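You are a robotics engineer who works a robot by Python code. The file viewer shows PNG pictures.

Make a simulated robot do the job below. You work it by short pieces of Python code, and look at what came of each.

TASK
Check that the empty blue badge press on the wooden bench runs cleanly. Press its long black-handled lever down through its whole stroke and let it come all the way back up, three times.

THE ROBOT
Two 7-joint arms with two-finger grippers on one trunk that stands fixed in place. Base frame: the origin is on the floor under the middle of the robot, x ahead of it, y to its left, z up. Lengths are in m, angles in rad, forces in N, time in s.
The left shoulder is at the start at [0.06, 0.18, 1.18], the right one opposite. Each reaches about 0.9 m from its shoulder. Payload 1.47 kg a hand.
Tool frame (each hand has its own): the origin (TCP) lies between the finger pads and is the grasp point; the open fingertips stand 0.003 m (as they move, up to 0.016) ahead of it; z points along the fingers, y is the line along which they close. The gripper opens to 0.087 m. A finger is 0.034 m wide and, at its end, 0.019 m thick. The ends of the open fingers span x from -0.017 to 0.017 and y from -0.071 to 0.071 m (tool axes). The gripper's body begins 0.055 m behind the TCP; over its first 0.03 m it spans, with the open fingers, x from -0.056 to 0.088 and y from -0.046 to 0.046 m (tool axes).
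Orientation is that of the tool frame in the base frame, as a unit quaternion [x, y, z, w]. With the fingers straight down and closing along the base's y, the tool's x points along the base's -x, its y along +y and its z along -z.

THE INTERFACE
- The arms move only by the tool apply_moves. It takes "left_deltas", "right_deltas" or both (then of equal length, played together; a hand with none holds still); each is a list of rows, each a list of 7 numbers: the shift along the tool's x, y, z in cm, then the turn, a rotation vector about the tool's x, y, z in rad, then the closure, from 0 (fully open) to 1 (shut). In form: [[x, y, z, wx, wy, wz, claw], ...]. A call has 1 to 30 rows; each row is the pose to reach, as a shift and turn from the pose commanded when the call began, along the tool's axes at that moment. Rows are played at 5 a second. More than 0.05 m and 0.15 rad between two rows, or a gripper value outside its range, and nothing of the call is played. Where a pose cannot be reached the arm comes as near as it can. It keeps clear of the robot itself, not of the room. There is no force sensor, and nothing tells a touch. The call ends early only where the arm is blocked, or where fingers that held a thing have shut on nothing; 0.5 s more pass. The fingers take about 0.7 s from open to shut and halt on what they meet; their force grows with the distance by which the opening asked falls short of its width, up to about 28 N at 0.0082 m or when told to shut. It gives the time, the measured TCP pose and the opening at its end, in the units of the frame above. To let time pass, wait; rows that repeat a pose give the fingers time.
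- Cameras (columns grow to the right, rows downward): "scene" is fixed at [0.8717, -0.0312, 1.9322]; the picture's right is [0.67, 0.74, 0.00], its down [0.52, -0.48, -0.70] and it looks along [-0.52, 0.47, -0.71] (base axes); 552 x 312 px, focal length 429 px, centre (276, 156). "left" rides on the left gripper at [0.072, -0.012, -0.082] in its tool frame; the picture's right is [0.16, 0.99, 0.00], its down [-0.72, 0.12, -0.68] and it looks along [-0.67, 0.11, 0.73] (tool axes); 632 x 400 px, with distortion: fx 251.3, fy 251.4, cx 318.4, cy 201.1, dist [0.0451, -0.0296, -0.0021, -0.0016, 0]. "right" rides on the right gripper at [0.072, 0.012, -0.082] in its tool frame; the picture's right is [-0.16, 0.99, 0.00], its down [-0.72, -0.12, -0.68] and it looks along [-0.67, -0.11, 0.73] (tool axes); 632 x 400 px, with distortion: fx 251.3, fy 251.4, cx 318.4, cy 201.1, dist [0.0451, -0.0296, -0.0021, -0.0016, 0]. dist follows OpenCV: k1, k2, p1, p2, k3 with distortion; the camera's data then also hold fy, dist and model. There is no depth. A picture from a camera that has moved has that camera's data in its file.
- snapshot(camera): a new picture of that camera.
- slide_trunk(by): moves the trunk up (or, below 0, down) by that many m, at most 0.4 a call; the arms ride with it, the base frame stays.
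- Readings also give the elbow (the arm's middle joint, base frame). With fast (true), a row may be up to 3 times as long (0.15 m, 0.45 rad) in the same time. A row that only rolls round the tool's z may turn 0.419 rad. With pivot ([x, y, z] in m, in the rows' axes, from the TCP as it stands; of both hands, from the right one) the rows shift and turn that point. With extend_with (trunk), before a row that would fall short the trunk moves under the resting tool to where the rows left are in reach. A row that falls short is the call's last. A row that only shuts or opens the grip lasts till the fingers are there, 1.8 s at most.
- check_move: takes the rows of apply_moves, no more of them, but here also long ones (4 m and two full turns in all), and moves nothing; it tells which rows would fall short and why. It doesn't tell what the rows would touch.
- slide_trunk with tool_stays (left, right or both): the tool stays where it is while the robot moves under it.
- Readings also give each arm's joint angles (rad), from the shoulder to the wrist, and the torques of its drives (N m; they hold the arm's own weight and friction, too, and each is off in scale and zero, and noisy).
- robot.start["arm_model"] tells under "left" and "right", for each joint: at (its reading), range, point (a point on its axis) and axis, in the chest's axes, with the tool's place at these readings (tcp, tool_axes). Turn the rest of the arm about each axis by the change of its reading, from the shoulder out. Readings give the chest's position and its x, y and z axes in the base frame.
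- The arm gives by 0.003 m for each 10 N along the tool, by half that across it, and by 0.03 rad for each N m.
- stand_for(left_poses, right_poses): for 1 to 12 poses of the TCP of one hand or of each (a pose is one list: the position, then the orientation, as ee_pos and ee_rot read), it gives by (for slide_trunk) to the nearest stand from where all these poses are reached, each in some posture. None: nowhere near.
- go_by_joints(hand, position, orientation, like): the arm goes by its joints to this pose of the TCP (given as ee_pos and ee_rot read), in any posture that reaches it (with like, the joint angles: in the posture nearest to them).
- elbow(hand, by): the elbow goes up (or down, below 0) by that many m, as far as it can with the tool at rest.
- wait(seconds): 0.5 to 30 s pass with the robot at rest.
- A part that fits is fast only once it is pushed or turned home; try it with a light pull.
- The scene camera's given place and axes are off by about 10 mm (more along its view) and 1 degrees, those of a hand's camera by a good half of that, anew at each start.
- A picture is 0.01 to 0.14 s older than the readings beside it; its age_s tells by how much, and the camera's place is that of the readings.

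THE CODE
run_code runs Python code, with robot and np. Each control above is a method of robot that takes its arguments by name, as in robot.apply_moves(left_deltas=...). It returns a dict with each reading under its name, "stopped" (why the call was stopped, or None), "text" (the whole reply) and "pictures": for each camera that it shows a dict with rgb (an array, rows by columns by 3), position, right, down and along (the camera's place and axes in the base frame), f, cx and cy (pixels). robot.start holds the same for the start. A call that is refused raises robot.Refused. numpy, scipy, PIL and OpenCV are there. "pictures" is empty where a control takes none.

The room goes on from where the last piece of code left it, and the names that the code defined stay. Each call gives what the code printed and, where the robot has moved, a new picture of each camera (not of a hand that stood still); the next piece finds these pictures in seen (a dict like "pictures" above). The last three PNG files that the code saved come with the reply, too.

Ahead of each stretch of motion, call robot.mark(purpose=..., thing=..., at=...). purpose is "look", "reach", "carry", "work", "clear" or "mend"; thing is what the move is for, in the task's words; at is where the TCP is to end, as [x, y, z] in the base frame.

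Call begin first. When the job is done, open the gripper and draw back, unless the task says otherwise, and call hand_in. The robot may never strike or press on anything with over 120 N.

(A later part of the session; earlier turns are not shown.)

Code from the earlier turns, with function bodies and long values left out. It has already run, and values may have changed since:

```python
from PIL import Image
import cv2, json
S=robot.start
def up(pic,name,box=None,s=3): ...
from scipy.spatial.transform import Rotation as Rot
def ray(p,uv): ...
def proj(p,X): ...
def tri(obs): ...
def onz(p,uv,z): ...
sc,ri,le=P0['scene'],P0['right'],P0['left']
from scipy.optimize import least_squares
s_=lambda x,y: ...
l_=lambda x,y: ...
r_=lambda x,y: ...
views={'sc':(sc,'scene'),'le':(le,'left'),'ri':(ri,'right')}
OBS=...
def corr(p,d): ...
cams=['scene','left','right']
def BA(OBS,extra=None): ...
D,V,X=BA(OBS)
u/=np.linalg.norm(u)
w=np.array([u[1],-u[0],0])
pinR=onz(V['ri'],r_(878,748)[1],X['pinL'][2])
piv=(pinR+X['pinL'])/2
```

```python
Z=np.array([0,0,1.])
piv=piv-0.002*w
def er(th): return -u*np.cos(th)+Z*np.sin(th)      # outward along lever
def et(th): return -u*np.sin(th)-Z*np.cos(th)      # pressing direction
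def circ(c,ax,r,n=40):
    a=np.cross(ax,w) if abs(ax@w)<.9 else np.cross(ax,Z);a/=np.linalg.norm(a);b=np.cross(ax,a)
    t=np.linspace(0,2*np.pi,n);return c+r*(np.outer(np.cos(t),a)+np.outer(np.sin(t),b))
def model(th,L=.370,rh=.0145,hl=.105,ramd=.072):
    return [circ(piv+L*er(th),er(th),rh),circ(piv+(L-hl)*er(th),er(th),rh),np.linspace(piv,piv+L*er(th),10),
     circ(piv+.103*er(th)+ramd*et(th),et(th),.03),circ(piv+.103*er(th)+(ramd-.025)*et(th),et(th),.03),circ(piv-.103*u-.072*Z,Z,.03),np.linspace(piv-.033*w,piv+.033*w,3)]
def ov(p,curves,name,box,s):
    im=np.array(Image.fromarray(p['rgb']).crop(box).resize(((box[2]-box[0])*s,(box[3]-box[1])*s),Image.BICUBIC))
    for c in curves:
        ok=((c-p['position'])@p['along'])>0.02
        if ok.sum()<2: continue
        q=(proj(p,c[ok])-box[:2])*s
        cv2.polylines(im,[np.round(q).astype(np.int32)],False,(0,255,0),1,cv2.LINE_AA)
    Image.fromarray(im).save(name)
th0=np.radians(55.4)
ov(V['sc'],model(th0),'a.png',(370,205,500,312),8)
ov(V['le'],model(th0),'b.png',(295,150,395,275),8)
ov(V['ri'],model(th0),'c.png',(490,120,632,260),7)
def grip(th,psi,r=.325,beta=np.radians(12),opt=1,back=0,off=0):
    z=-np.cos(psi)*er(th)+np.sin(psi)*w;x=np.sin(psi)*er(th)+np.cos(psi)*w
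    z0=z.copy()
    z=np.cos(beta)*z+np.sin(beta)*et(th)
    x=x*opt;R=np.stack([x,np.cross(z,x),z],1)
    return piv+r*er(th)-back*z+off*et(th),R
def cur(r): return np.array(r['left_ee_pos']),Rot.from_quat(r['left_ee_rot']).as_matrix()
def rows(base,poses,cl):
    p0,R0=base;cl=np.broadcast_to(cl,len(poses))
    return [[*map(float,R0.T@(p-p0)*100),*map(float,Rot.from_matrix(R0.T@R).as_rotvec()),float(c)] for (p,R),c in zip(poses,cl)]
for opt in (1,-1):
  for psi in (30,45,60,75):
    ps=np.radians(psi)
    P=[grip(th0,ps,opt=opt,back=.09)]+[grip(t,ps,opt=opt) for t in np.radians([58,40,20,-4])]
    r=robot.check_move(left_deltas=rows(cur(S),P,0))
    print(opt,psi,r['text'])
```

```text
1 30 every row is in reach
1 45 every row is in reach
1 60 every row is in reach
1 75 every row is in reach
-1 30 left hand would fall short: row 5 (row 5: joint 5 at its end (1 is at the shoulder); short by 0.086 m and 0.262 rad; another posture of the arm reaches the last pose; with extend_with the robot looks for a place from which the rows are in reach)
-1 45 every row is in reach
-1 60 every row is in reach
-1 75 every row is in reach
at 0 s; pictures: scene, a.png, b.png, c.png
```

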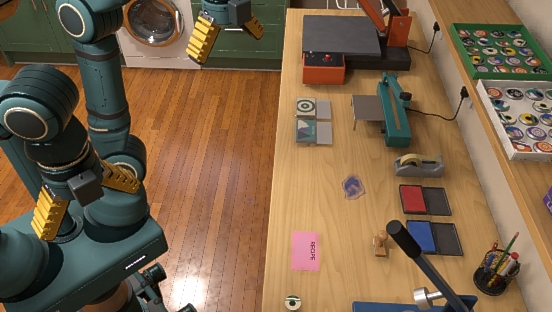

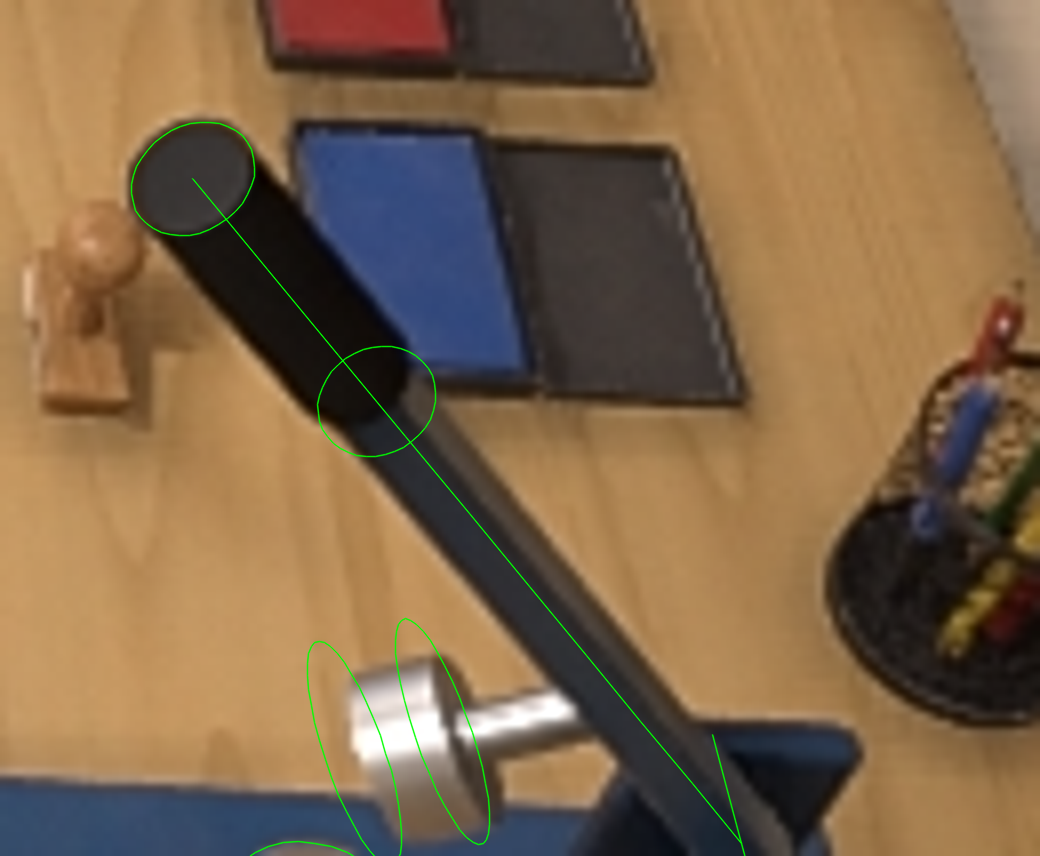

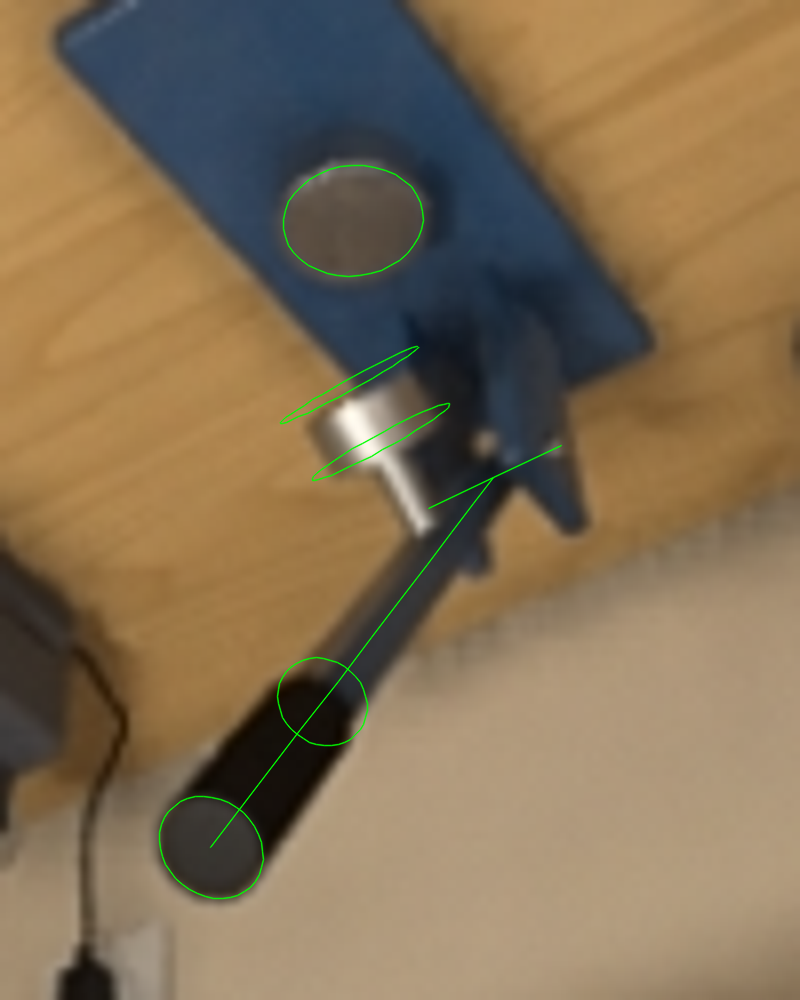

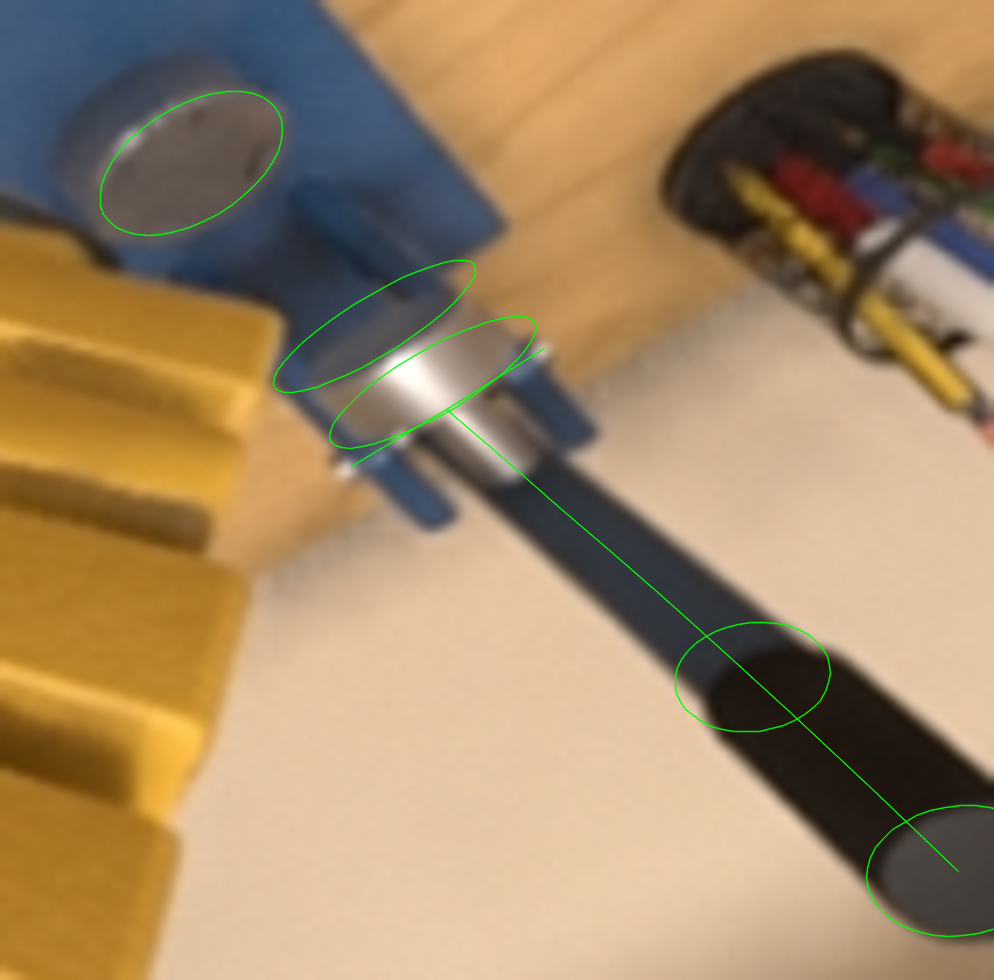

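```python
AM=S['arm_model']['left'];q0=np.array(AM['at']);PT=np.array(AM['point']);AX=np.array(AM['axis']);RG=np.array(AM['range'])
def fk(q,chest=np.array(S['chest position'])):
    R=np.eye(3);t=np.array(chest,float);pts=[];axs=[]
    for i in range(7):
        pts.append(R@PT[i]+t);axs.append(R@AX[i])
        Ri=Rot.from_rotvec(AX[i]*(q[i]-q0[i])).as_matrix()
        t=t+R@(PT[i]-Ri@PT[i]);R=R@Ri
    p=R@AM['tcp']+t;Rt=R@np.array(AM['tool_axes']).T
    J=np.array([np.r_[np.cross(a,p-o),a] for a,o in zip(axs,pts)]).T
    return p,Rt,J,np.array(pts),np.array(axs)
def ik(q,pose):
    q=q.copy()
    for _ in range(30):
        p,R,J,_,_=fk(q);e=np.r_[pose[0]-p,Rot.from_matrix(pose[1]@R.T).as_rotvec()]
        q=np.clip(q+J.T@np.linalg.solve(J@J.T+1e-4*np.eye(6),e),RG[:,0],RG[:,1])
    return q,np.linalg.norm(e)
def lerp(a,b,s):
    return a[0]+(b[0]-a[0])*s,a[1]@Rot.from_rotvec(s*Rot.from_matrix(a[1].T@b[1]).as_rotvec()).as_matrix()
for opt in (1,-1):
  for psi in (45,60):
    ps=np.radians(psi)
    P=[cur(S),grip(th0,ps,opt=opt,back=.09)]+[grip(t,ps,opt=opt) for t in np.radians([57,40,20,-4])]
    q=q0.copy();print(opt,psi,'turn',Rot.from_matrix(P[0][1].T@P[1][1]).magnitude())
    for a,b in zip(P,P[1:]):
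        m=9
        for s in np.linspace(0,1,15): q,e=ik(q,lerp(a,b,s));m=min(m,abs(q[5]))
        p,R,J,pts,_=fk(q)
        print(np.round(q,2),round(e,4),round(m,2),'elb',np.round(pts[3],2),'wr',np.round(pts[5],2),'tau/N',np.round(J[:3].T@(R[:,1]*opt),2))
```

```text
1 45 turn 2.137905527775249
[ 0.95  0.45  0.75  1.13 -0.    1.01  1.55] 0.0 1.01 elb [0.19 0.41 1.43] wr [0.5  0.53 1.46] tau/N [-0.04  0.13 -0.01  0.34 -0.    0.19 -0.  ]
[ 0.78  0.62  0.68  1.02 -0.11  0.95  1.62] 0.0 0.95 elb [0.24 0.42 1.39] wr [0.57 0.51 1.4 ] tau/N [-0.07  0.21 -0.01  0.36  0.01  0.19 -0.  ]
[ 1.03  0.43  0.81  1.69 -0.06  0.3   1.41] 0.0 0.3 elb [0.17 0.42 1.43] wr [0.49 0.43 1.32] tau/N [ 0.02  0.31 -0.12  0.49 -0.01  0.19 -0.  ]
[ 1.08  0.52  0.79  2.1  -0.2  -0.41  1.2 ] 0.0 0.0 elb [0.18 0.44 1.41] wr [0.43 0.37 1.19] tau/N [ 0.12  0.38 -0.28  0.43  0.03  0.18 -0.  ]
[ 1.03  0.96  0.57  2.11 -0.54 -1.05  0.86] 0.0 0.41 elb [0.24 0.49 1.26] wr [0.4  0.34 1.01] tau/N [ 0.24  0.39 -0.43  0.11  0.11  0.15 -0.  ]
1 60 turn 2.088461823278526
[1.03 0.54 0.75 1.08 0.3  1.08 1.24] 0.0 1.08 elb [0.19 0.44 1.4 ] wr [0.49 0.59 1.41] tau/N [ 0.01  0.16 -0.06  0.33 -0.06  0.18 -0.  ]
[0.85 0.68 0.69 0.99 0.21 1.   1.31] 0.0 1.0 elb [0.24 0.43 1.37] wr [0.56 0.55 1.37] tau/N [-0.04  0.22 -0.05  0.35 -0.04  0.19 -0.  ]
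[1.17 0.55 0.96 1.62 0.35 0.45 0.85] 0.0 0.45 elb [0.17 0.45 1.4 ] wr [0.49 0.48 1.3 ] tau/N [ 0.05  0.28 -0.2   0.45 -0.06  0.14 -0.  ]
[ 1.44  0.87  1.26  2.    0.17 -0.1   0.41] 0.0 0.01 elb [0.13 0.52 1.3 ] wr [0.43 0.41 1.18] tau/N [ 0.15  0.23 -0.45  0.29  0.02  0.08 -0.  ]
[ 1.53  1.44  1.21  2.02 -0.41 -0.32  0.06] 0.0 0.1 elb [0.11 0.53 1.09] wr [0.4  0.39 1.01] tau/N [ 0.26  0.16 -0.52 -0.18  0.06  0.01 -0.  ]
-1 45 turn 1.344946739994691
[ 0.93  0.44  0.72  1.13  0.01  1.01 -1.6 ] 0.0 1.01 elb [0.19 0.41 1.43] wr [0.5  0.53 1.46] tau/N [-0.04  0.13 -0.01  0.34 -0.    0.19  0.  ]
[ 0.77  0.62  0.66  1.02 -0.09  0.95 -1.53] 0.0 0.95 elb [0.25 0.41 1.39] wr [0.57 0.51 1.4 ] tau/N [-0.07  0.21 -0.01  0.36  0.01  0.19  0.  ]
[ 1.02  0.42  0.8   1.69 -0.04  0.3  -1.75] 0.0 0.3 elb [0.17 0.41 1.44] wr [0.49 0.43 1.32] tau/N [ 0.02  0.31 -0.12  0.49 -0.01  0.19  0.  ]
[ 1.1   0.52  0.8   2.1  -0.18 -0.41 -1.97] 0.0 0.0 elb [0.18 0.44 1.41] wr [0.43 0.37 1.19] tau/N [ 0.12  0.37 -0.29  0.43  0.03  0.18  0.  ]
[ 1.05  0.96  0.58  2.11 -0.54 -1.04 -2.3 ] 0.0 0.41 elb [0.24 0.49 1.26] wr [0.4  0.34 1.01] tau/N [ 0.24  0.38 -0.43  0.11  0.11  0.14  0.  ]
-1 60 turn 1.5563377330240364
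[ 0.94  0.5   0.57  1.08  0.43  1.11 -1.97] 0.0 1.06 elb [0.2  0.43 1.41] wr [0.49 0.59 1.41] tau/N [ 0.01  0.17 -0.05  0.33 -0.07  0.18  0.  ]
[ 0.77  0.65  0.53  0.99  0.35  1.01 -1.89] 0.0 1.01 elb [0.25 0.42 1.38] wr [0.56 0.55 1.37] tau/N [-0.04  0.22 -0.04  0.35 -0.05  0.18  0.  ]
[ 1.08  0.5   0.8   1.62  0.56  0.49 -2.45] 0.0 0.49 elb [0.18 0.44 1.41] wr [0.49 0.48 1.3 ] tau/N [ 0.05  0.3  -0.17  0.46 -0.07  0.12  0.  ]
[ 1.45  0.9   1.28  2.01  0.43 -0.11 -3.  ] 0.0 0.01 elb [0.13 0.52 1.29] wr [0.43 0.41 1.18] tau/N [ 0.15  0.22 -0.46  0.28  0.02  0.03  0.  ]
[ 1.52  1.41  1.19  2.02 -0.47 -0.34 -3.  ] 0.0 0.11 elb [0.11 0.53 1.1 ] wr [0.4  0.39 1.01] tau/N [ 0.26  0.16 -0.52 -0.17  0.06  0.03  0.  ]
at 0 s; pictures: none, as the robot has not moved
```

```python
print({k:v for k,v in r.items() if k!='pictures'})
def roll(P,a): return P[0],P[1]@Rot.from_rotvec([0,0,a]).as_matrix()
for opt in (1,-1):
  for psi in (35,40,45,50,60):
    ps=np.radians(psi)
    P=[grip(th0,ps,opt=opt,back=.09)]+[grip(t,ps,opt=opt) for t in np.radians([56,45,35,25,15,5,-4])]
    print(opt,psi)
    for sg in (1,-1):
        r=robot.check_move(left_deltas=rows(cur(S),P+[roll(P[-1],sg*a) for a in np.arange(.5,6.1,.5)],0))
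        print('   ',sg,r['text'][:170])
    P2=P+[grip(t,ps,opt=opt) for t in np.radians([15,35,56,35,15,-4,15,35,56,35,15,-4,15,35,56])]
    print('    3x',robot.check_move(left_deltas=rows(cur(S),P2,0))['text'][:200])
```

```text
{'stopped': None, 'text': 'every row is in reach', 'every row is in reach': ''}
1 35
    1 every row is in reach
    -1 left hand would fall short: row 15, 16, 17, 18, 19, 20 (row 15: joint 5, 7 at its end (1 is at the shoulder); short by 0.002 m and 0.122 rad; another posture of the arm r
    3x every row is in reach
1 40
    1 every row is in reach
    -1 left hand would fall short: row 12, 13, 14, 15, 16, 17, 18, 19, 20 (row 12: the arm would meet the other arm; short by 0.0 m and 2.147 rad; another posture of the arm rea
    3x every row is in reach
1 45
    1 every row is in reach
    -1 left hand would fall short: row 12, 13, 14, 15, 16, 17, 18, 19, 20 (row 12: joint 5 at its end (1 is at the shoulder); short by 0.0 m and 0.855 rad; another posture of th
    3x every row is in reach
1 50
    1 every row is in reach
    -1 left hand would fall short: row 12, 13, 14, 15, 16, 17, 18, 19 (row 12: joint 5 at its end (1 is at the shoulder); short by 0.001 m and 0.977 rad; another posture of the 
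    3x every row is in reach
1 60
    1 every row is in reach
    -1 left hand would fall short: row 12, 13, 14, 15, 16 (row 12: joint 5 at its end (1 is at the shoulder); short by 0.001 m and 1.204 rad; another posture of the arm reaches 
    3x every row is in reach
-1 35
    1 left hand would fall short: row 17, 18, 19, 20 (row 17: joint 5, 7 at its end (1 is at the shoulder); short by 0.002 m and 0.349 rad; another posture of the arm reaches t
    -1 left hand would fall short: row 18 (row 18: joint 5 at its end (1 is at the shoulder); short by 0.001 m and 0.384 rad; another posture of the arm reaches the last pose; w
    3x every row is in reach
-1 40
    1 left hand would fall short: row 18, 19, 20 (row 18: joint 5, 7 at its end (1 is at the shoulder); short by 0.002 m and 0.401 rad; another posture of the arm reaches the l
    -1 left hand would fall short: row 18, 19, 20 (row 18: joint 5 at its end (1 is at the shoulder); short by 0.002 m and 0.593 rad; another posture of the arm reaches the last
    3x every row is in reach
-1 45
    1 left hand would fall short: row 18, 19, 20 (row 18: joint 5, 7 at its end (1 is at the shoulder); short by 0.002 m and 0.07 rad; another posture of the arm reaches the la
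    -1 left hand would fall short: row 18, 19, 20 (row 18: joint 5 at its end (1 is at the shoulder); short by 0.002 m and 0.785 rad; another posture of the arm reaches the last
    3x every row is in reach
-1 50
    1 left hand would fall short: row 19, 20 (row 19: joint 5, 7 at its end (1 is at the shoulder); short by 0.002 m and 0.401 rad; another posture of the arm reaches the last 
    -1 left hand would fall short: row 18, 19, 20 (row 18: joint 5 at its end (1 is at the shoulder); short by 0.001 m and 0.977 rad; another posture of the arm reaches the last
    3x every row is in reach
-1 60
    1 left hand would fall short: row 19, 20 (row 19: joint 5, 7 at its end (1 is at the shoulder); short by 0.002 m and 0.14 rad; another posture of the arm reaches the last p
    -1 every row is in reach
    3x every row is in reach
at 0 s; pictures: scene
```

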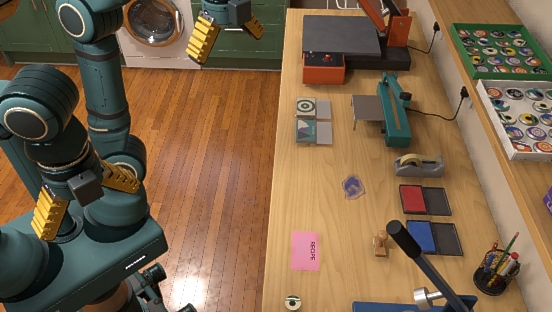

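```python
def swiv(q):
    p,R,J,pts,_=fk(q);s,e,wv=pts[1],pts[3],pts[5]
    a=(wv-s)/np.linalg.norm(wv-s);upv=Z-a*(a@Z);upv/=np.linalg.norm(upv);lf=np.cross(upv,a)
    return np.arctan2((e-s)@lf,(e-s)@upv)
def iks(q,pose,sw):
    def f(q):
        p,R,_,_,_=fk(q);return np.r_[(pose[0]-p)*3,Rot.from_matrix(pose[1]@R.T).as_rotvec(),.05*(swiv(q)-sw)]
    o=least_squares(f,np.clip(q,RG[:,0]+1e-3,RG[:,1]-1e-3),bounds=RG.T);return o.x,np.linalg.norm(o.fun[:6])
for psi in (30,45):
  for sw in (70,100,125):
    ps=np.radians(psi);q=np.array([.77,.62,.66,1.02,-.09,.95,-1.53])
    for s in np.linspace(30,sw,5): q,e=iks(q,grip(th0,ps,opt=-1),np.radians(s))
    print(psi,sw)
    for t in (57,45,33,21,9,-4):
        q,e=iks(q,grip(np.radians(t),ps,opt=-1),np.radians(sw));p,R,J,pts,_=fk(q)
        print('  ',t,np.round(q,2),round(e,3),'elb',np.round(pts[3],2),'tau',np.round(J[:3].T@et(np.radians(t)),2))
```

```text
30 70
   57 [ 0.87  0.78  1.19  0.99 -0.92  1.17 -1.02] 0.0 elb [0.26 0.43 1.35] tau [-0.11  0.3  -0.07  0.35  0.09  0.16  0.  ]
   45 [ 1.16  0.75  1.41  1.54 -1.3   0.88 -0.68] 0.0 elb [0.19 0.47 1.35] tau [-0.04  0.3  -0.21  0.41  0.11  0.12  0.  ]
   33 [ 1.3   0.8   1.46  1.9  -1.86  0.78 -0.25] 0.0 elb [0.17 0.49 1.33] tau [ 0.03  0.3  -0.33  0.39  0.13  0.05  0.  ]
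   21 [ 1.31  0.9   1.35  2.13 -2.46  0.87  0.14] 0.0 elb [0.17 0.51 1.29] tau [ 0.09  0.31 -0.42  0.29  0.14 -0.03  0.  ]
   9 [ 1.37  1.33  1.41  2.21 -2.86  1.12 -0.1 ] 0.044 elb [0.17 0.53 1.14] tau [ 0.15  0.28 -0.5   0.01  0.17  0.02  0.  ]
   -4 [ 1.57  2.06  1.69  2.13 -2.86  0.83 -1.06] 0.234 elb [0.1  0.43 0.91] tau [ 0.19  0.19 -0.33 -0.38  0.06  0.16  0.  ]
30 100
   57 [ 0.91  1.01  1.69  0.99 -1.41  1.4  -0.91] 0.0 elb [0.28 0.45 1.29] tau [-0.11  0.29 -0.13  0.23  0.11  0.15  0.  ]
   45 [ 1.15  1.1   1.79  1.54 -1.68  1.25 -0.64] 0.0 elb [0.22 0.5  1.25] tau [-0.04  0.3  -0.29  0.26  0.14  0.11  0.  ]
   33 [ 1.27  1.21  1.78  1.9  -2.04  1.19 -0.44] 0.0 elb [0.19 0.52 1.2 ] tau [ 0.03  0.31 -0.41  0.22  0.16  0.08  0.  ]
   21 [ 1.34  1.33  1.65  2.13 -2.47  1.17 -0.29] 0.0 elb [0.18 0.52 1.15] tau [ 0.09  0.29 -0.48  0.11  0.17  0.05  0.  ]
   9 [ 1.4   1.49  1.5   2.21 -2.86  1.15 -0.28] 0.042 elb [0.16 0.52 1.08] tau [ 0.15  0.27 -0.49 -0.05  0.16  0.05  0.  ]
   -4 [ 1.57  2.06  1.69  2.13 -2.86  0.84 -1.06] 0.234 elb [0.1  0.43 0.91] tau [ 0.19  0.19 -0.33 -0.38  0.06  0.16  0.  ]
30 125
   57 [ 0.84  1.2   2.05  0.99 -1.79  1.62 -0.92] 0.0 elb [0.31 0.44 1.24] tau [-0.11  0.3  -0.15  0.12  0.11  0.15  0.  ]
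   45 [ 1.04  1.37  2.08  1.54 -1.98  1.56 -0.72] 0.0 elb [0.27 0.48 1.17] tau [-0.04  0.34 -0.29  0.13  0.14  0.12  0.  ]
   33 [ 1.16  1.53  2.03  1.9  -2.23  1.5  -0.64] 0.0 elb [0.24 0.49 1.1 ] tau [ 0.03  0.35 -0.39  0.07  0.15  0.11  0.  ]
   21 [ 1.27  1.69  1.89  2.13 -2.56  1.4  -0.62] 0.0 elb [0.2  0.48 1.03] tau [ 0.09  0.33 -0.43 -0.04  0.15  0.11  0.  ]
   9 [ 1.41  1.63  1.58  2.21 -2.86  1.18 -0.43] 0.043 elb [0.16 0.5  1.04] tau [ 0.15  0.26 -0.47 -0.11  0.16  0.08  0.  ]
   -4 [ 1.57  2.06  1.69  2.13 -2.86  0.84 -1.06] 0.234 elb [0.1  0.43 0.91] tau [ 0.19  0.19 -0.33 -0.38  0.06  0.16  0.  ]
45 70
   57 [ 0.97  0.79  1.22  1.02 -0.63  1.04 -1.27] 0.0 elb [0.24 0.45 1.34] tau [-0.11  0.27 -0.09  0.37  0.05  0.18  0.  ]
   45 [ 1.25  0.77  1.41  1.53 -0.96  0.68 -1.05] 0.0 elb [0.18 0.49 1.34] tau [-0.04  0.27 -0.23  0.42  0.06  0.16  0.  ]
   33 [ 1.39  0.82  1.45  1.87 -1.62  0.47 -0.58] 0.0 elb [0.15 0.51 1.32] tau [ 0.03  0.26 -0.35  0.4   0.07  0.1   0.  ]
   21 [ 1.42  0.91  1.36  2.09 -2.5   0.5   0.04] 0.0 elb [0.14 0.52 1.29] tau [ 0.09  0.26 -0.44  0.29  0.09 -0.01  0.  ]
   9 [ 1.48  1.35  1.41  2.17 -2.86  0.73 -0.22] 0.004 elb [0.13 0.53 1.13] tau [ 0.15  0.22 -0.52 -0.01  0.12  0.04  0.  ]
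   -4 [ 1.61  2.06  1.6   2.1  -2.86  0.64 -1.12] 0.041 elb [0.09 0.42 0.91] tau [ 0.19  0.14 -0.34 -0.39  0.05  0.17  0.  ]
45 100
   57 [ 1.    1.04  1.7   1.02 -1.16  1.24 -1.09] 0.0 elb [0.26 0.47 1.27] tau [-0.11  0.26 -0.16  0.27  0.08  0.17  0.  ]
   45 [ 1.24  1.12  1.79  1.53 -1.45  1.03 -0.88] 0.0 elb [0.2  0.51 1.23] tau [-0.04  0.27 -0.31  0.29  0.1   0.14  0.  ]
   33 [ 1.37  1.22  1.78  1.87 -1.83  0.9  -0.69] 0.0 elb [0.16 0.53 1.19] tau [ 0.03  0.27 -0.43  0.24  0.11  0.12  0.  ]
   21 [ 1.45  1.34  1.67  2.09 -2.29  0.83 -0.52] 0.0 elb [0.14 0.53 1.14] tau [ 0.09  0.25 -0.5   0.12  0.12  0.09  0.  ]
   9 [ 1.5   1.46  1.48  2.18 -2.81  0.76 -0.37] 0.0 elb [0.12 0.53 1.09] tau [ 0.15  0.21 -0.52 -0.05  0.12  0.07  0.  ]
   -4 [ 1.61  2.06  1.6   2.1  -2.86  0.64 -1.12] 0.041 elb [0.09 0.42 0.91] tau [ 0.19  0.14 -0.34 -0.39  0.05  0.17  0.  ]
45 125
   57 [ 0.93  1.23  2.06  1.02 -1.55  1.46 -1.04] 0.0 elb [0.29 0.46 1.22] tau [-0.11  0.28 -0.18  0.15  0.09  0.16  0.  ]
   45 [ 1.13  1.39  2.09  1.53 -1.75  1.34 -0.89] 0.0 elb [0.24 0.5  1.15] tau [-0.04  0.31 -0.32  0.16  0.12  0.15  0.  ]
   33 [ 1.25  1.54  2.03  1.87 -2.01  1.24 -0.83] 0.0 elb [0.2  0.5  1.09] tau [ 0.03  0.31 -0.42  0.1   0.12  0.14  0.  ]
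   21 [ 1.37  1.7   1.9   2.09 -2.31  1.12 -0.83] 0.0 elb [0.17 0.49 1.03] tau [ 0.09  0.28 -0.46 -0.02  0.11  0.14  0.  ]
   9 [ 1.49  1.84  1.71  2.18 -2.66  0.93 -0.86] 0.0 elb [0.13 0.48 0.98] tau [ 0.15  0.22 -0.45 -0.19  0.1   0.14  0.  ]
   -4 [ 1.61  2.06  1.6   2.1  -2.86  0.64 -1.12] 0.041 elb [0.09 0.42 0.91] tau [ 0.19  0.14 -0.34 -0.39  0.05  0.17  0.  ]
at 0 s; pictures: none, as the robot has not moved
```

```python
for psi in (75,88):
  for sw in (40,65,90,110):
    ps=np.radians(psi);q=np.array([.85,.68,.69,.99,.21,1,1.31])
    for s in np.linspace(30,sw,5): q,e=iks(q,grip(th0,ps,opt=1),np.radians(s))
    print(psi,sw)
    for t in (57,42,27,12,-4):
        q,e=iks(q,grip(np.radians(t),ps,opt=1),np.radians(sw));p,R,J,pts,_=fk(q)
        print('  ',t,np.round(q,2),round(e,3),'elb',np.round(pts[3],2),'tau',np.round(J[:3].T@et(np.radians(t)),2))
for opt in (1,-1):
  for psi in (75,82,90):
    ps=np.radians(psi)
    P=[grip(th0,ps,opt=opt,back=.07)]+[grip(t,ps,opt=opt) for t in np.radians([56,45,35,25,15,5,-4])]
    print(opt,psi,Rot.from_matrix(cur(S)[1].T@P[0][1]).magnitude())
    for sg in (1,-1):
        r=robot.check_move(left_deltas=rows(cur(S),P+[roll(P[-1],sg*a) for a in np.arange(.5,6.1,.5)],0))
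        print('   ',sg,r['text'][:170])
    P2=P+[grip(t,ps,opt=opt) for t in np.radians([15,35,58,35,15,-4,15,35,58,35,15,-4,15,35,58])]
    print('    3x',robot.check_move(left_deltas=rows(cur(S),P2,0))['text'][:200])
```

```text
75 40
   57 [0.81 0.74 0.54 0.91 0.58 1.16 1.03] 0.0 elb [0.26 0.43 1.35] tau [-0.11  0.31 -0.05  0.37 -0.09  0.16 -0.  ]
   42 [1.03 0.59 0.71 1.46 0.73 0.81 0.5 ] 0.0 elb [0.2  0.45 1.39] tau [-0.02  0.36 -0.16  0.45 -0.12  0.09 -0.  ]
   27 [ 1.14  0.6   0.76  1.77  1.06  0.6  -0.2 ] 0.0 elb [0.18 0.46 1.38] tau [ 0.06  0.37 -0.27  0.4  -0.1  -0.04 -0.  ]
   12 [ 1.14  0.71  0.67  1.92  1.49  0.59 -1.01] 0.0 elb [0.19 0.48 1.35] tau [ 0.13  0.38 -0.36  0.25 -0.06 -0.16 -0.  ]
   -4 [ 1.09  0.91  0.52  1.89  1.7   0.73 -1.62] 0.0 elb [0.22 0.49 1.28] tau [ 0.19  0.36 -0.4   0.06  0.01 -0.19 -0.  ]
75 65
   57 [0.99 0.87 1.06 0.91 0.1  1.09 1.23] 0.0 elb [0.25 0.47 1.31] tau [-0.11  0.27 -0.11  0.37 -0.06  0.18 -0.  ]
   42 [1.27 0.82 1.23 1.46 0.12 0.68 0.9 ] 0.0 elb [0.17 0.5  1.32] tau [-0.02  0.27 -0.27  0.41 -0.07  0.15 -0.  ]
   27 [1.4  0.87 1.25 1.77 0.28 0.38 0.39] 0.0 elb [0.14 0.52 1.3 ] tau [ 0.06  0.26 -0.4   0.33 -0.06  0.07 -0.  ]
   12 [ 1.42  0.98  1.13  1.92  0.97  0.24 -0.7 ] 0.0 elb [0.14 0.53 1.26] tau [ 0.13  0.25 -0.48  0.16 -0.03 -0.12 -0.  ]
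   -4 [ 1.38  1.14  0.95  1.89  1.47  0.36 -1.63] 0.0 elb [0.15 0.53 1.19] tau [ 0.19  0.24 -0.48 -0.06  0.   -0.19 -0.  ]
75 90
   57 [ 1.05  1.05  1.5   0.91 -0.38  1.12  1.45] 0.0 elb [0.25 0.48 1.26] tau [-0.11  0.25 -0.17  0.32 -0.02  0.19 -0.  ]
   42 [ 1.33  1.1   1.6   1.46 -0.54  0.75  1.35] 0.0 elb [0.17 0.52 1.23] tau [-0.02  0.25 -0.35  0.33 -0.03  0.18 -0.  ]
   27 [ 1.47  1.19  1.57  1.77 -0.77  0.47  1.23] 0.0 elb [0.13 0.54 1.19] tau [ 0.06  0.23 -0.48  0.23 -0.03  0.18 -0.  ]
   12 [ 1.53  1.31  1.45  1.92 -0.99  0.24  1.06] 0.0 elb [0.11 0.54 1.14] tau [ 0.13  0.2  -0.53  0.04 -0.02  0.16 -0.  ]
   -4 [ 1.54  1.44  1.27  1.89 -0.26  0.08 -0.14] 0.0 elb [0.11 0.53 1.09] tau [ 0.19  0.17 -0.49 -0.18 -0.01 -0.03 -0.  ]
75 110
   57 [ 1.04  1.2   1.81  0.91 -0.75  1.2   1.6 ] 0.0 elb [0.26 0.48 1.22] tau [-0.11  0.26 -0.2   0.25  0.    0.19 -0.  ]
   42 [ 1.29  1.32  1.85  1.46 -0.96  0.91  1.59] 0.0 elb [0.19 0.52 1.16] tau [-0.02  0.27 -0.38  0.24  0.    0.19 -0.  ]
   27 [ 1.44  1.45  1.8   1.77 -1.21  0.7   1.51] 0.0 elb [0.14 0.53 1.11] tau [ 0.06  0.24 -0.49  0.13 -0.01  0.19 -0.  ]
   12 [ 1.53  1.58  1.66  1.92 -1.44  0.52  1.33] 0.0 elb [0.11 0.52 1.05] tau [ 0.13  0.2  -0.52 -0.06 -0.02  0.18 -0.  ]
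   -4 [ 1.59  1.71  1.49  1.89 -1.43  0.33  0.86] 0.0 elb [0.09 0.5  1.01] tau [ 0.19  0.14 -0.45 -0.27 -0.04  0.14 -0.  ]
88 40
   57 [0.79 0.85 0.51 0.77 0.76 1.34 0.9 ] 0.0 elb [0.28 0.44 1.31] tau [-0.11  0.31 -0.07  0.33 -0.11  0.15 -0.  ]
   42 [0.98 0.69 0.64 1.33 0.82 1.06 0.38] 0.0 elb [0.22 0.46 1.36] tau [-0.02  0.37 -0.17  0.41 -0.15  0.07 -0.  ]
   27 [ 1.09  0.68  0.68  1.62  0.93  0.88 -0.14] 0.0 elb [0.2  0.47 1.36] tau [ 0.06  0.4  -0.28  0.36 -0.14 -0.03 -0.  ]
   12 [ 1.11  0.76  0.63  1.76  1.09  0.78 -0.7 ] 0.0 elb [0.2  0.48 1.33] tau [ 0.13  0.4  -0.36  0.23 -0.1  -0.12 -0.  ]
   -4 [ 1.08  0.93  0.52  1.74  1.23  0.76 -1.24] 0.0 elb [0.22 0.49 1.27] tau [ 0.19  0.36 -0.4   0.05 -0.04 -0.18 -0.  ]
88 65
   57 [0.94 0.96 1.01 0.77 0.32 1.25 1.05] 0.0 elb [0.27 0.46 1.28] tau [-0.11  0.28 -0.12  0.34 -0.09  0.16 -0.  ]
   42 [1.21 0.89 1.15 1.33 0.33 0.91 0.66] 0.0 elb [0.19 0.5  1.29] tau [-0.02  0.3  -0.28  0.38 -0.12  0.12 -0.  ]
   27 [1.34 0.92 1.17 1.62 0.38 0.68 0.23] 0.0 elb [0.16 0.52 1.28] tau [ 0.06  0.29 -0.4   0.3  -0.12  0.04 -0.  ]
   12 [ 1.38  1.01  1.09  1.76  0.5   0.52 -0.3 ] 0.0 elb [0.15 0.53 1.24] tau [ 0.13  0.28 -0.48  0.15 -0.09 -0.05 -0.  ]
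   -4 [ 1.35  1.15  0.96  1.74  0.68  0.48 -0.9 ] 0.0 elb [0.16 0.53 1.19] tau [ 0.19  0.25 -0.48 -0.05 -0.05 -0.15 -0.  ]
88 90
   57 [ 1.    1.11  1.45  0.77 -0.14  1.24  1.23] 0.0 elb [0.27 0.47 1.24] tau [-0.11  0.27 -0.17  0.29 -0.06  0.18 -0.  ]
   42 [ 1.28  1.14  1.54  1.33 -0.23  0.9   1.01] 0.0 elb [0.19 0.52 1.22] tau [-0.02  0.27 -0.35  0.3  -0.08  0.16 -0.  ]
   27 [ 1.42  1.22  1.52  1.62 -0.33  0.67  0.75] 0.0 elb [0.15 0.53 1.18] tau [ 0.06  0.25 -0.47  0.21 -0.09  0.13 -0.  ]
   12 [ 1.48  1.32  1.43  1.76 -0.4   0.51  0.42] 0.0 elb [0.13 0.54 1.14] tau [ 0.13  0.22 -0.52  0.03 -0.08  0.08 -0.  ]
   -4 [ 1.49  1.44  1.3   1.74 -0.32  0.41 -0.1 ] 0.0 elb [0.12 0.53 1.09] tau [ 0.19  0.19 -0.49 -0.17 -0.07 -0.02 -0.  ]
88 110
   57 [ 0.99  1.23  1.77  0.77 -0.5   1.28  1.37] 0.0 elb [0.28 0.47 1.21] tau [-0.11  0.27 -0.19  0.23 -0.04  0.18 -0.  ]
   42 [ 1.26  1.34  1.82  1.33 -0.65  0.99  1.26] 0.0 elb [0.2  0.51 1.15] tau [-0.02  0.28 -0.37  0.22 -0.05  0.18 -0.  ]
   27 [ 1.4   1.46  1.77  1.62 -0.8   0.81  1.08] 0.0 elb [0.16 0.52 1.1 ] tau [ 0.06  0.26 -0.48  0.11 -0.06  0.17 -0.  ]
   12 [ 1.49  1.58  1.67  1.76 -0.94  0.68  0.81] 0.0 elb [0.13 0.52 1.06] tau [ 0.13  0.22 -0.51 -0.06 -0.08  0.14 -0.  ]
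   -4 [ 1.53  1.7   1.53  1.74 -0.95  0.58  0.37] 0.0 elb [0.11 0.5  1.01] tau [ 0.19  0.17 -0.45 -0.25 -0.1   0.07 -0.  ]
1 75 2.0584285192323386
    1 left hand would fall short: row 16 (row 16: joint 7 at its end (1 is at the shoulder); short by 0.001 m and 0.07 rad; another posture of the arm reaches the last pose; wi
    -1 every row is in reach
    3x every row is in reach
1 82 2.0513695891974617
    1 left hand would fall short: row 16, 17 (row 16: joint 2, 7 at its end (1 is at the shoulder); short by 0.002 m and 0.297 rad; another posture of the arm reaches the last 
    -1 every row is in reach
    3x every row is in reach
1 90 2.048833282606004
    1 left hand would fall short: row 1 (row 1: joint 6 at its end (1 is at the shoulder); short by 0.425 m and 1.937 rad; another posture of the arm reaches the last pose; wit
    -1 left hand would fall short: row 1 (row 1: joint 6 at its end (1 is at the shoulder); short by 0.425 m and 1.937 rad; another posture of the arm reaches the last pose; wit
    3x left hand would fall short: row 1 (row 1: joint 6 at its end (1 is at the shoulder); short by 0.425 m and 1.937 rad; another posture of the arm reaches the last pose; with extend_with the robot looks 
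-1 75 1.7786639122049497
    1 left hand would fall short: row 10 (row 10: joint 7 at its end (1 is at the shoulder); short by 0.001 m and 0.209 rad; another posture of the arm reaches the last pose; w
    -1 every row is in reach
    3x every row is in reach
-1 82 1.885024672468406
    1 every row is in reach
    -1 every row is in reach
    3x every row is in reach
-1 90 2.0081150686140754
    1 left hand would fall short: row 9 (row 9: joint 2, 7 at its end (1 is at the shoulder); short by 0.001 m and 0.052 rad; another posture of the arm reaches the last pose; 
    -1 every row is in reach
    3x every row is in reach
at 0 s; pictures: scene
```

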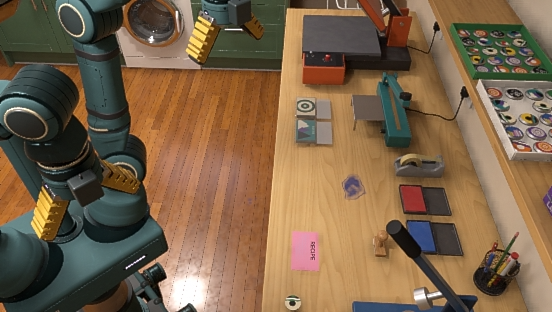

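```python
# shelf front edge: line seen in the scene and left pictures
def plane(p,a,b):
    o,v1=ray(p,a);_,v2=ray(p,b);n=np.cross(v1,v2);return n,n@o
n,dd=plane(V['sc'],(511,190),(551,282))
for uv in [(537,272),(630,243)]:
    o,v=ray(V['le'],uv);Xs=o+v*(dd-n@o)/(n@v);print('shelf',Xs,(Xs-piv)@u)
PS=np.radians(84);BE=np.radians(13);RR=.328
def G(th,r=None,back=-.007,off=0): return grip(th,PS,r=RR if r is None else r,beta=BE,opt=1,back=back,off=off)
def ease(n,a=.25):
    t=(np.arange(n)+.5)/n;v=np.minimum(1,np.minimum(t,1-t)/a);return np.cumsum(v)/v.sum()
pre=G(th0,r=.415,back=.03)
cmd=(np.array(S['left_ee_pos']),Rot.from_quat([0,1,0,0]).as_matrix())
A=[lerp(cmd,pre,s) for s in ease(20)]
print(pre, max(Rot.from_matrix(a[1].T@b[1]).magnitude() for a,b in zip(A,A[1:])))
print(robot.check_move(left_deltas=rows(cmd,A+[G(t) for t in np.radians([55.4,45,35,25,15,5,-5,25,56])],0))['text'])
q=q0.copy()
for P in A+[lerp(pre,G(th0),s) for s in (.5,1)]:
    q,e=ik(q,P);p,R,J,pts,_=fk(q);print(np.round(q,2),round(e,4),'wrist u',round((pts[5]-piv)@u,3),round(pts[5][2],3))
```

```text
shelf [0.5665 0.8    1.3624] -0.010373316580570616
shelf [0.4691 0.8979 1.361 ] -0.008246319788135429
(array([0.6319, 0.4272, 1.3462]), array([[-0.3192, -0.7292,  0.6053],
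       [-0.4775, -0.428 , -0.7674],
       [ 0.8186, -0.5339, -0.2116]])) 0.13573272799141609
left hand would fall short: row 3, 4, 5, 6, 7, 8 (row 3: joint 6 at its end (1 is at the shoulder); short by 0.009 m and 0.052 rad; another posture of the arm reaches the last pose; with extend_with the robot looks for a place from which the rows are in reach)
[ 1.08 -0.3   0.69  1.23 -0.14  2.01 -0.45] 0.005 wrist u -0.512 1.718
[ 1.1  -0.27  0.72  1.21 -0.12  2.01 -0.41] 0.0113 wrist u -0.502 1.714
[ 1.13 -0.23  0.76  1.2  -0.09  2.01 -0.34] 0.0205 wrist u -0.485 1.707
[ 1.17 -0.17  0.82  1.17 -0.06  2.01 -0.23] 0.0293 wrist u -0.461 1.697
[ 1.18 -0.09  0.89  1.14 -0.03  2.01 -0.08] 0.0316 wrist u -0.432 1.683
[ 1.18  0.01  0.95  1.11 -0.01  2.01  0.09] 0.0203 wrist u -0.402 1.665
[1.15 0.1  0.97 1.08 0.02 2.   0.24] 0.0 wrist u -0.373 1.646
[1.12 0.18 0.97 1.06 0.06 1.96 0.37] 0.0 wrist u -0.347 1.625
[1.1  0.24 0.96 1.04 0.1  1.92 0.49] 0.0 wrist u -0.323 1.603
[1.08 0.3  0.95 1.02 0.15 1.86 0.58] 0.0 wrist u -0.301 1.579
[1.07 0.36 0.94 1.02 0.2  1.79 0.67] 0.0 wrist u -0.281 1.554
[1.06 0.4  0.92 1.02 0.26 1.72 0.74] 0.0 wrist u -0.264 1.529
[1.06 0.45 0.91 1.02 0.31 1.63 0.81] 0.0 wrist u -0.249 1.503
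[1.06 0.49 0.91 1.03 0.36 1.54 0.87] 0.0 wrist u -0.236 1.477
[1.06 0.53 0.9  1.05 0.42 1.45 0.92] 0.0 wrist u -0.225 1.451
[1.06 0.57 0.89 1.06 0.46 1.36 0.96] 0.0 wrist u -0.218 1.427
[1.06 0.59 0.89 1.07 0.5  1.29 0.99] 0.0 wrist u -0.213 1.409
[1.05 0.61 0.89 1.08 0.53 1.23 1.01] 0.0 wrist u -0.209 1.397
[1.05 0.62 0.89 1.09 0.55 1.2  1.02] 0.0 wrist u -0.208 1.389
[1.05 0.63 0.89 1.09 0.55 1.19 1.02] 0.0 wrist u -0.207 1.387
[0.98 0.73 0.85 1.01 0.51 1.18 1.  ] 0.0 wrist u -0.185 1.347
[0.91 0.85 0.82 0.89 0.46 1.19 0.98] 0.0 wrist u -0.163 1.307
at 0 s; pictures: scene
```

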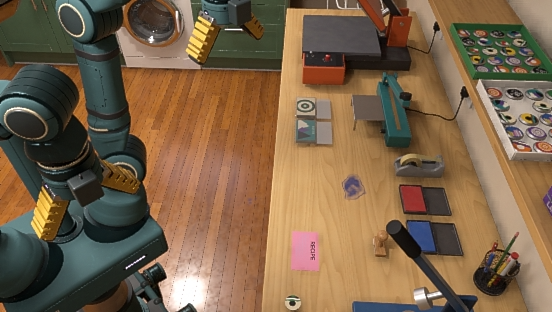

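```python
q1,e=ik(np.array([1.05,.63,.89,1.09,.55,1.19,1.02]),pre)
d0=cmd[0]-fk(q0)[0]
A=[]
for s in ease(20):
    p,R,_,pts,_=fk(q0+s*(q1-q0));A.append((p+(1-s)*d0,R))
    hp=piv+np.outer(np.linspace(.2,.37,18),er(th0))
    tp=np.array([[x,y,z] for x in(-.017,.017) for y,z in((.05,.003),(-.05,.003),(.071,-.007),(-.071,-.007))]+[[-.056,0,-.055],[.088,0,-.055]])@R.T+p
    print(np.round([(p-piv)@er(th0),(p-piv)@et(th0),(p-piv)@w],3),round(np.linalg.norm(tp[:,None]-hp,axis=2).min(),3))
print(max(Rot.from_matrix(a[1].T@b[1]).magnitude() for a,b in zip(A,A[1:])),max(np.linalg.norm(a[0]-b[0]) for a,b in zip(A,A[1:])))
print(robot.check_move(left_deltas=rows(cmd,A+[G(t) for t in np.radians([55.4,45,35,25,15,5,-5,25,56])],0))['text'])
```

```text
[ 0.725  0.123 -0.219] 0.415
[ 0.718  0.119 -0.216] 0.406
[ 0.705  0.112 -0.209] 0.392
[ 0.688  0.104 -0.2  ] 0.372
[ 0.667  0.094 -0.188] 0.347
[ 0.644  0.083 -0.174] 0.319
[ 0.622  0.073 -0.159] 0.292
[ 0.601  0.064 -0.144] 0.266
[ 0.58   0.056 -0.129] 0.24
[ 0.561  0.048 -0.115] 0.216
[ 0.542  0.04  -0.101] 0.192
[ 0.523  0.032 -0.088] 0.17
[ 0.505  0.024 -0.075] 0.148
[ 0.486  0.017 -0.063] 0.128
[ 0.468  0.01  -0.052] 0.107
[ 0.45   0.004 -0.043] 0.089
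[ 0.436 -0.001 -0.037] 0.077
[ 0.426 -0.004 -0.032] 0.069
[ 0.42  -0.006 -0.03 ] 0.066
[ 0.418 -0.007 -0.029] 0.065
0.16643717600180497 0.0289895306088501
every row is in reach
at 0 s; pictures: scene
```

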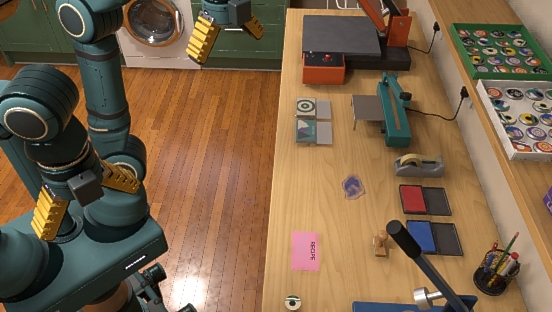

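```python
A=[]
for s in ease(23):
    p,R,_,pts,_=fk(q0+s*(q1-q0));A.append((p+(1-s)*d0,R))
A[-1]=pre
LOG=[]
def lev(p):
    d=p-piv;return np.degrees(np.arctan2(d[2],-d@u)),np.hypot(d[2],d@u),d@w
def go(poses,cl):
    global cmd,last
    r=robot.apply_moves(left_deltas=rows(cmd,poses,cl));last=r
    cmd=poses[-1];p,R=cur(r);LOG.append((cmd,r))
    th=np.radians(lev(p)[0]);e=p-cmd[0]
    print('stopped',r['stopped'],'t',r['time'],'lever coords',np.round(lev(p),4),'err mm (r,t,w)',np.round(1e3*np.array([e@er(th),e@et(th),e@w]),1),'rot err',Rot.from_matrix(cmd[1].T@R).as_rotvec(),'open',r['left_gripper_width'])
    print('  q',r['left_joint angles'],'tau',r['left_joint torques'],'chest',r['chest position'])
    return r
robot.mark(purpose='reach',thing='black-handled lever of the badge press',at=G(th0)[0].tolist())
r=go(A,0);print(r['text'])
```

```text
stopped None t 5.0 lever coords [56.5199  0.4178 -0.0283] err mm (r,t,w) [-0.3 -1.4  0.8] rot err [-0.001  -0.0021  0.0012] open 0.0867
  q [0.984, 0.586, 0.735, 1.086, 0.665, 1.229, 0.97] tau [-5.01, -22.8, 6.28, -6.08, 1.27, -0.13, 0.02] chest [0.0299, -0.0006, 1.1796]
time: 5.0
left_ee_pos: [0.6334, 0.4276, 1.3467]
left_ee_rot: [0.575, -0.526, 0.619, 0.101]
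left_gripper_width: 0.0867
left_joint angles: [0.984, 0.586, 0.735, 1.086, 0.665, 1.229, 0.97]
left_joint torques: [-5.01, -22.8, 6.28, -6.08, 1.27, -0.13, 0.02]
left_elbow: [0.2058, 0.4425, 1.3885]
right_ee_pos: [0.392, 0.0299, 1.4341]
right_ee_rot: [0.0, 1.0, 0.0, -0.001]
right_gripper_width: 0.0869
right_joint angles: [-0.681, 0.307, 0.176, 1.344, -0.284, 1.759, 0.841]
right_joint torques: [-4.19, -9.87, 2.83, -7.55, -0.03, -0.11, -0.2]
right_elbow: [0.1685, -0.2062, 1.5264]
left joints allow a turn about the tool's z of: [4.712, -2.094]
trunk travel left (down, up): [-0.179, 0.051]
chest position: [0.0299, -0.0006, 1.1796]
chest axes: [[1.0, 0.0, 0.0], [0.0, 1.0, 0.0], [0.0, 0.0, 1.0]]
at 5 s; pictures: scene, left
```

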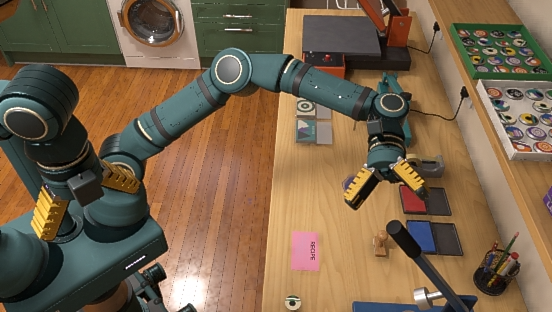

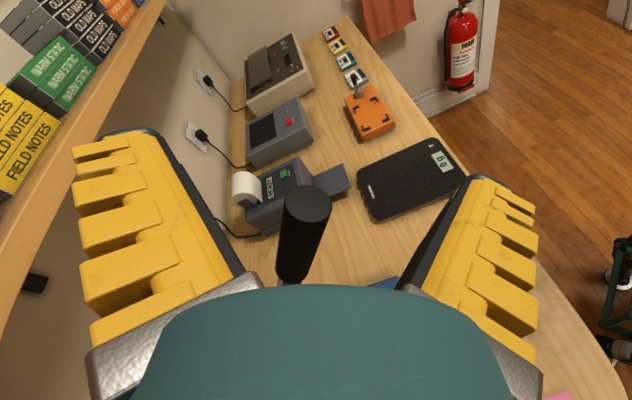

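```python
l2=seen['left'];s2=seen['scene']
ov(corr(l2,D['left']),model(th0,hl=.09,ramd=.065),'a.png',(250,120,490,310),5)
# gripper in the scene picture
p,R=cur(last)
fing=[np.array([[-.017,sg*.05,.003],[.017,sg*.05,.003],[.017,sg*.071,-.007],[-.017,sg*.071,-.007],[-.017,sg*.05,.003]])@R.T+p for sg in(1,-1)]
ov(corr(s2,D['scene']),fing+model(th0,hl=.09,ramd=.065),'b.png',(330,130,450,260),7)
r2=robot.snapshot(camera='right')['pictures']['right'];up(r2,'c.png',(432,60,632,300),4)
print(proj(corr(l2,D['left']),np.array([X['cap'],X['logo'],X['FR']])))
```

```text
[[308.9581 210.6256]
 [371.7081 193.5088]
 [397.0348 279.2863]]
at 5 s; pictures: a.png, b.png, c.png
```

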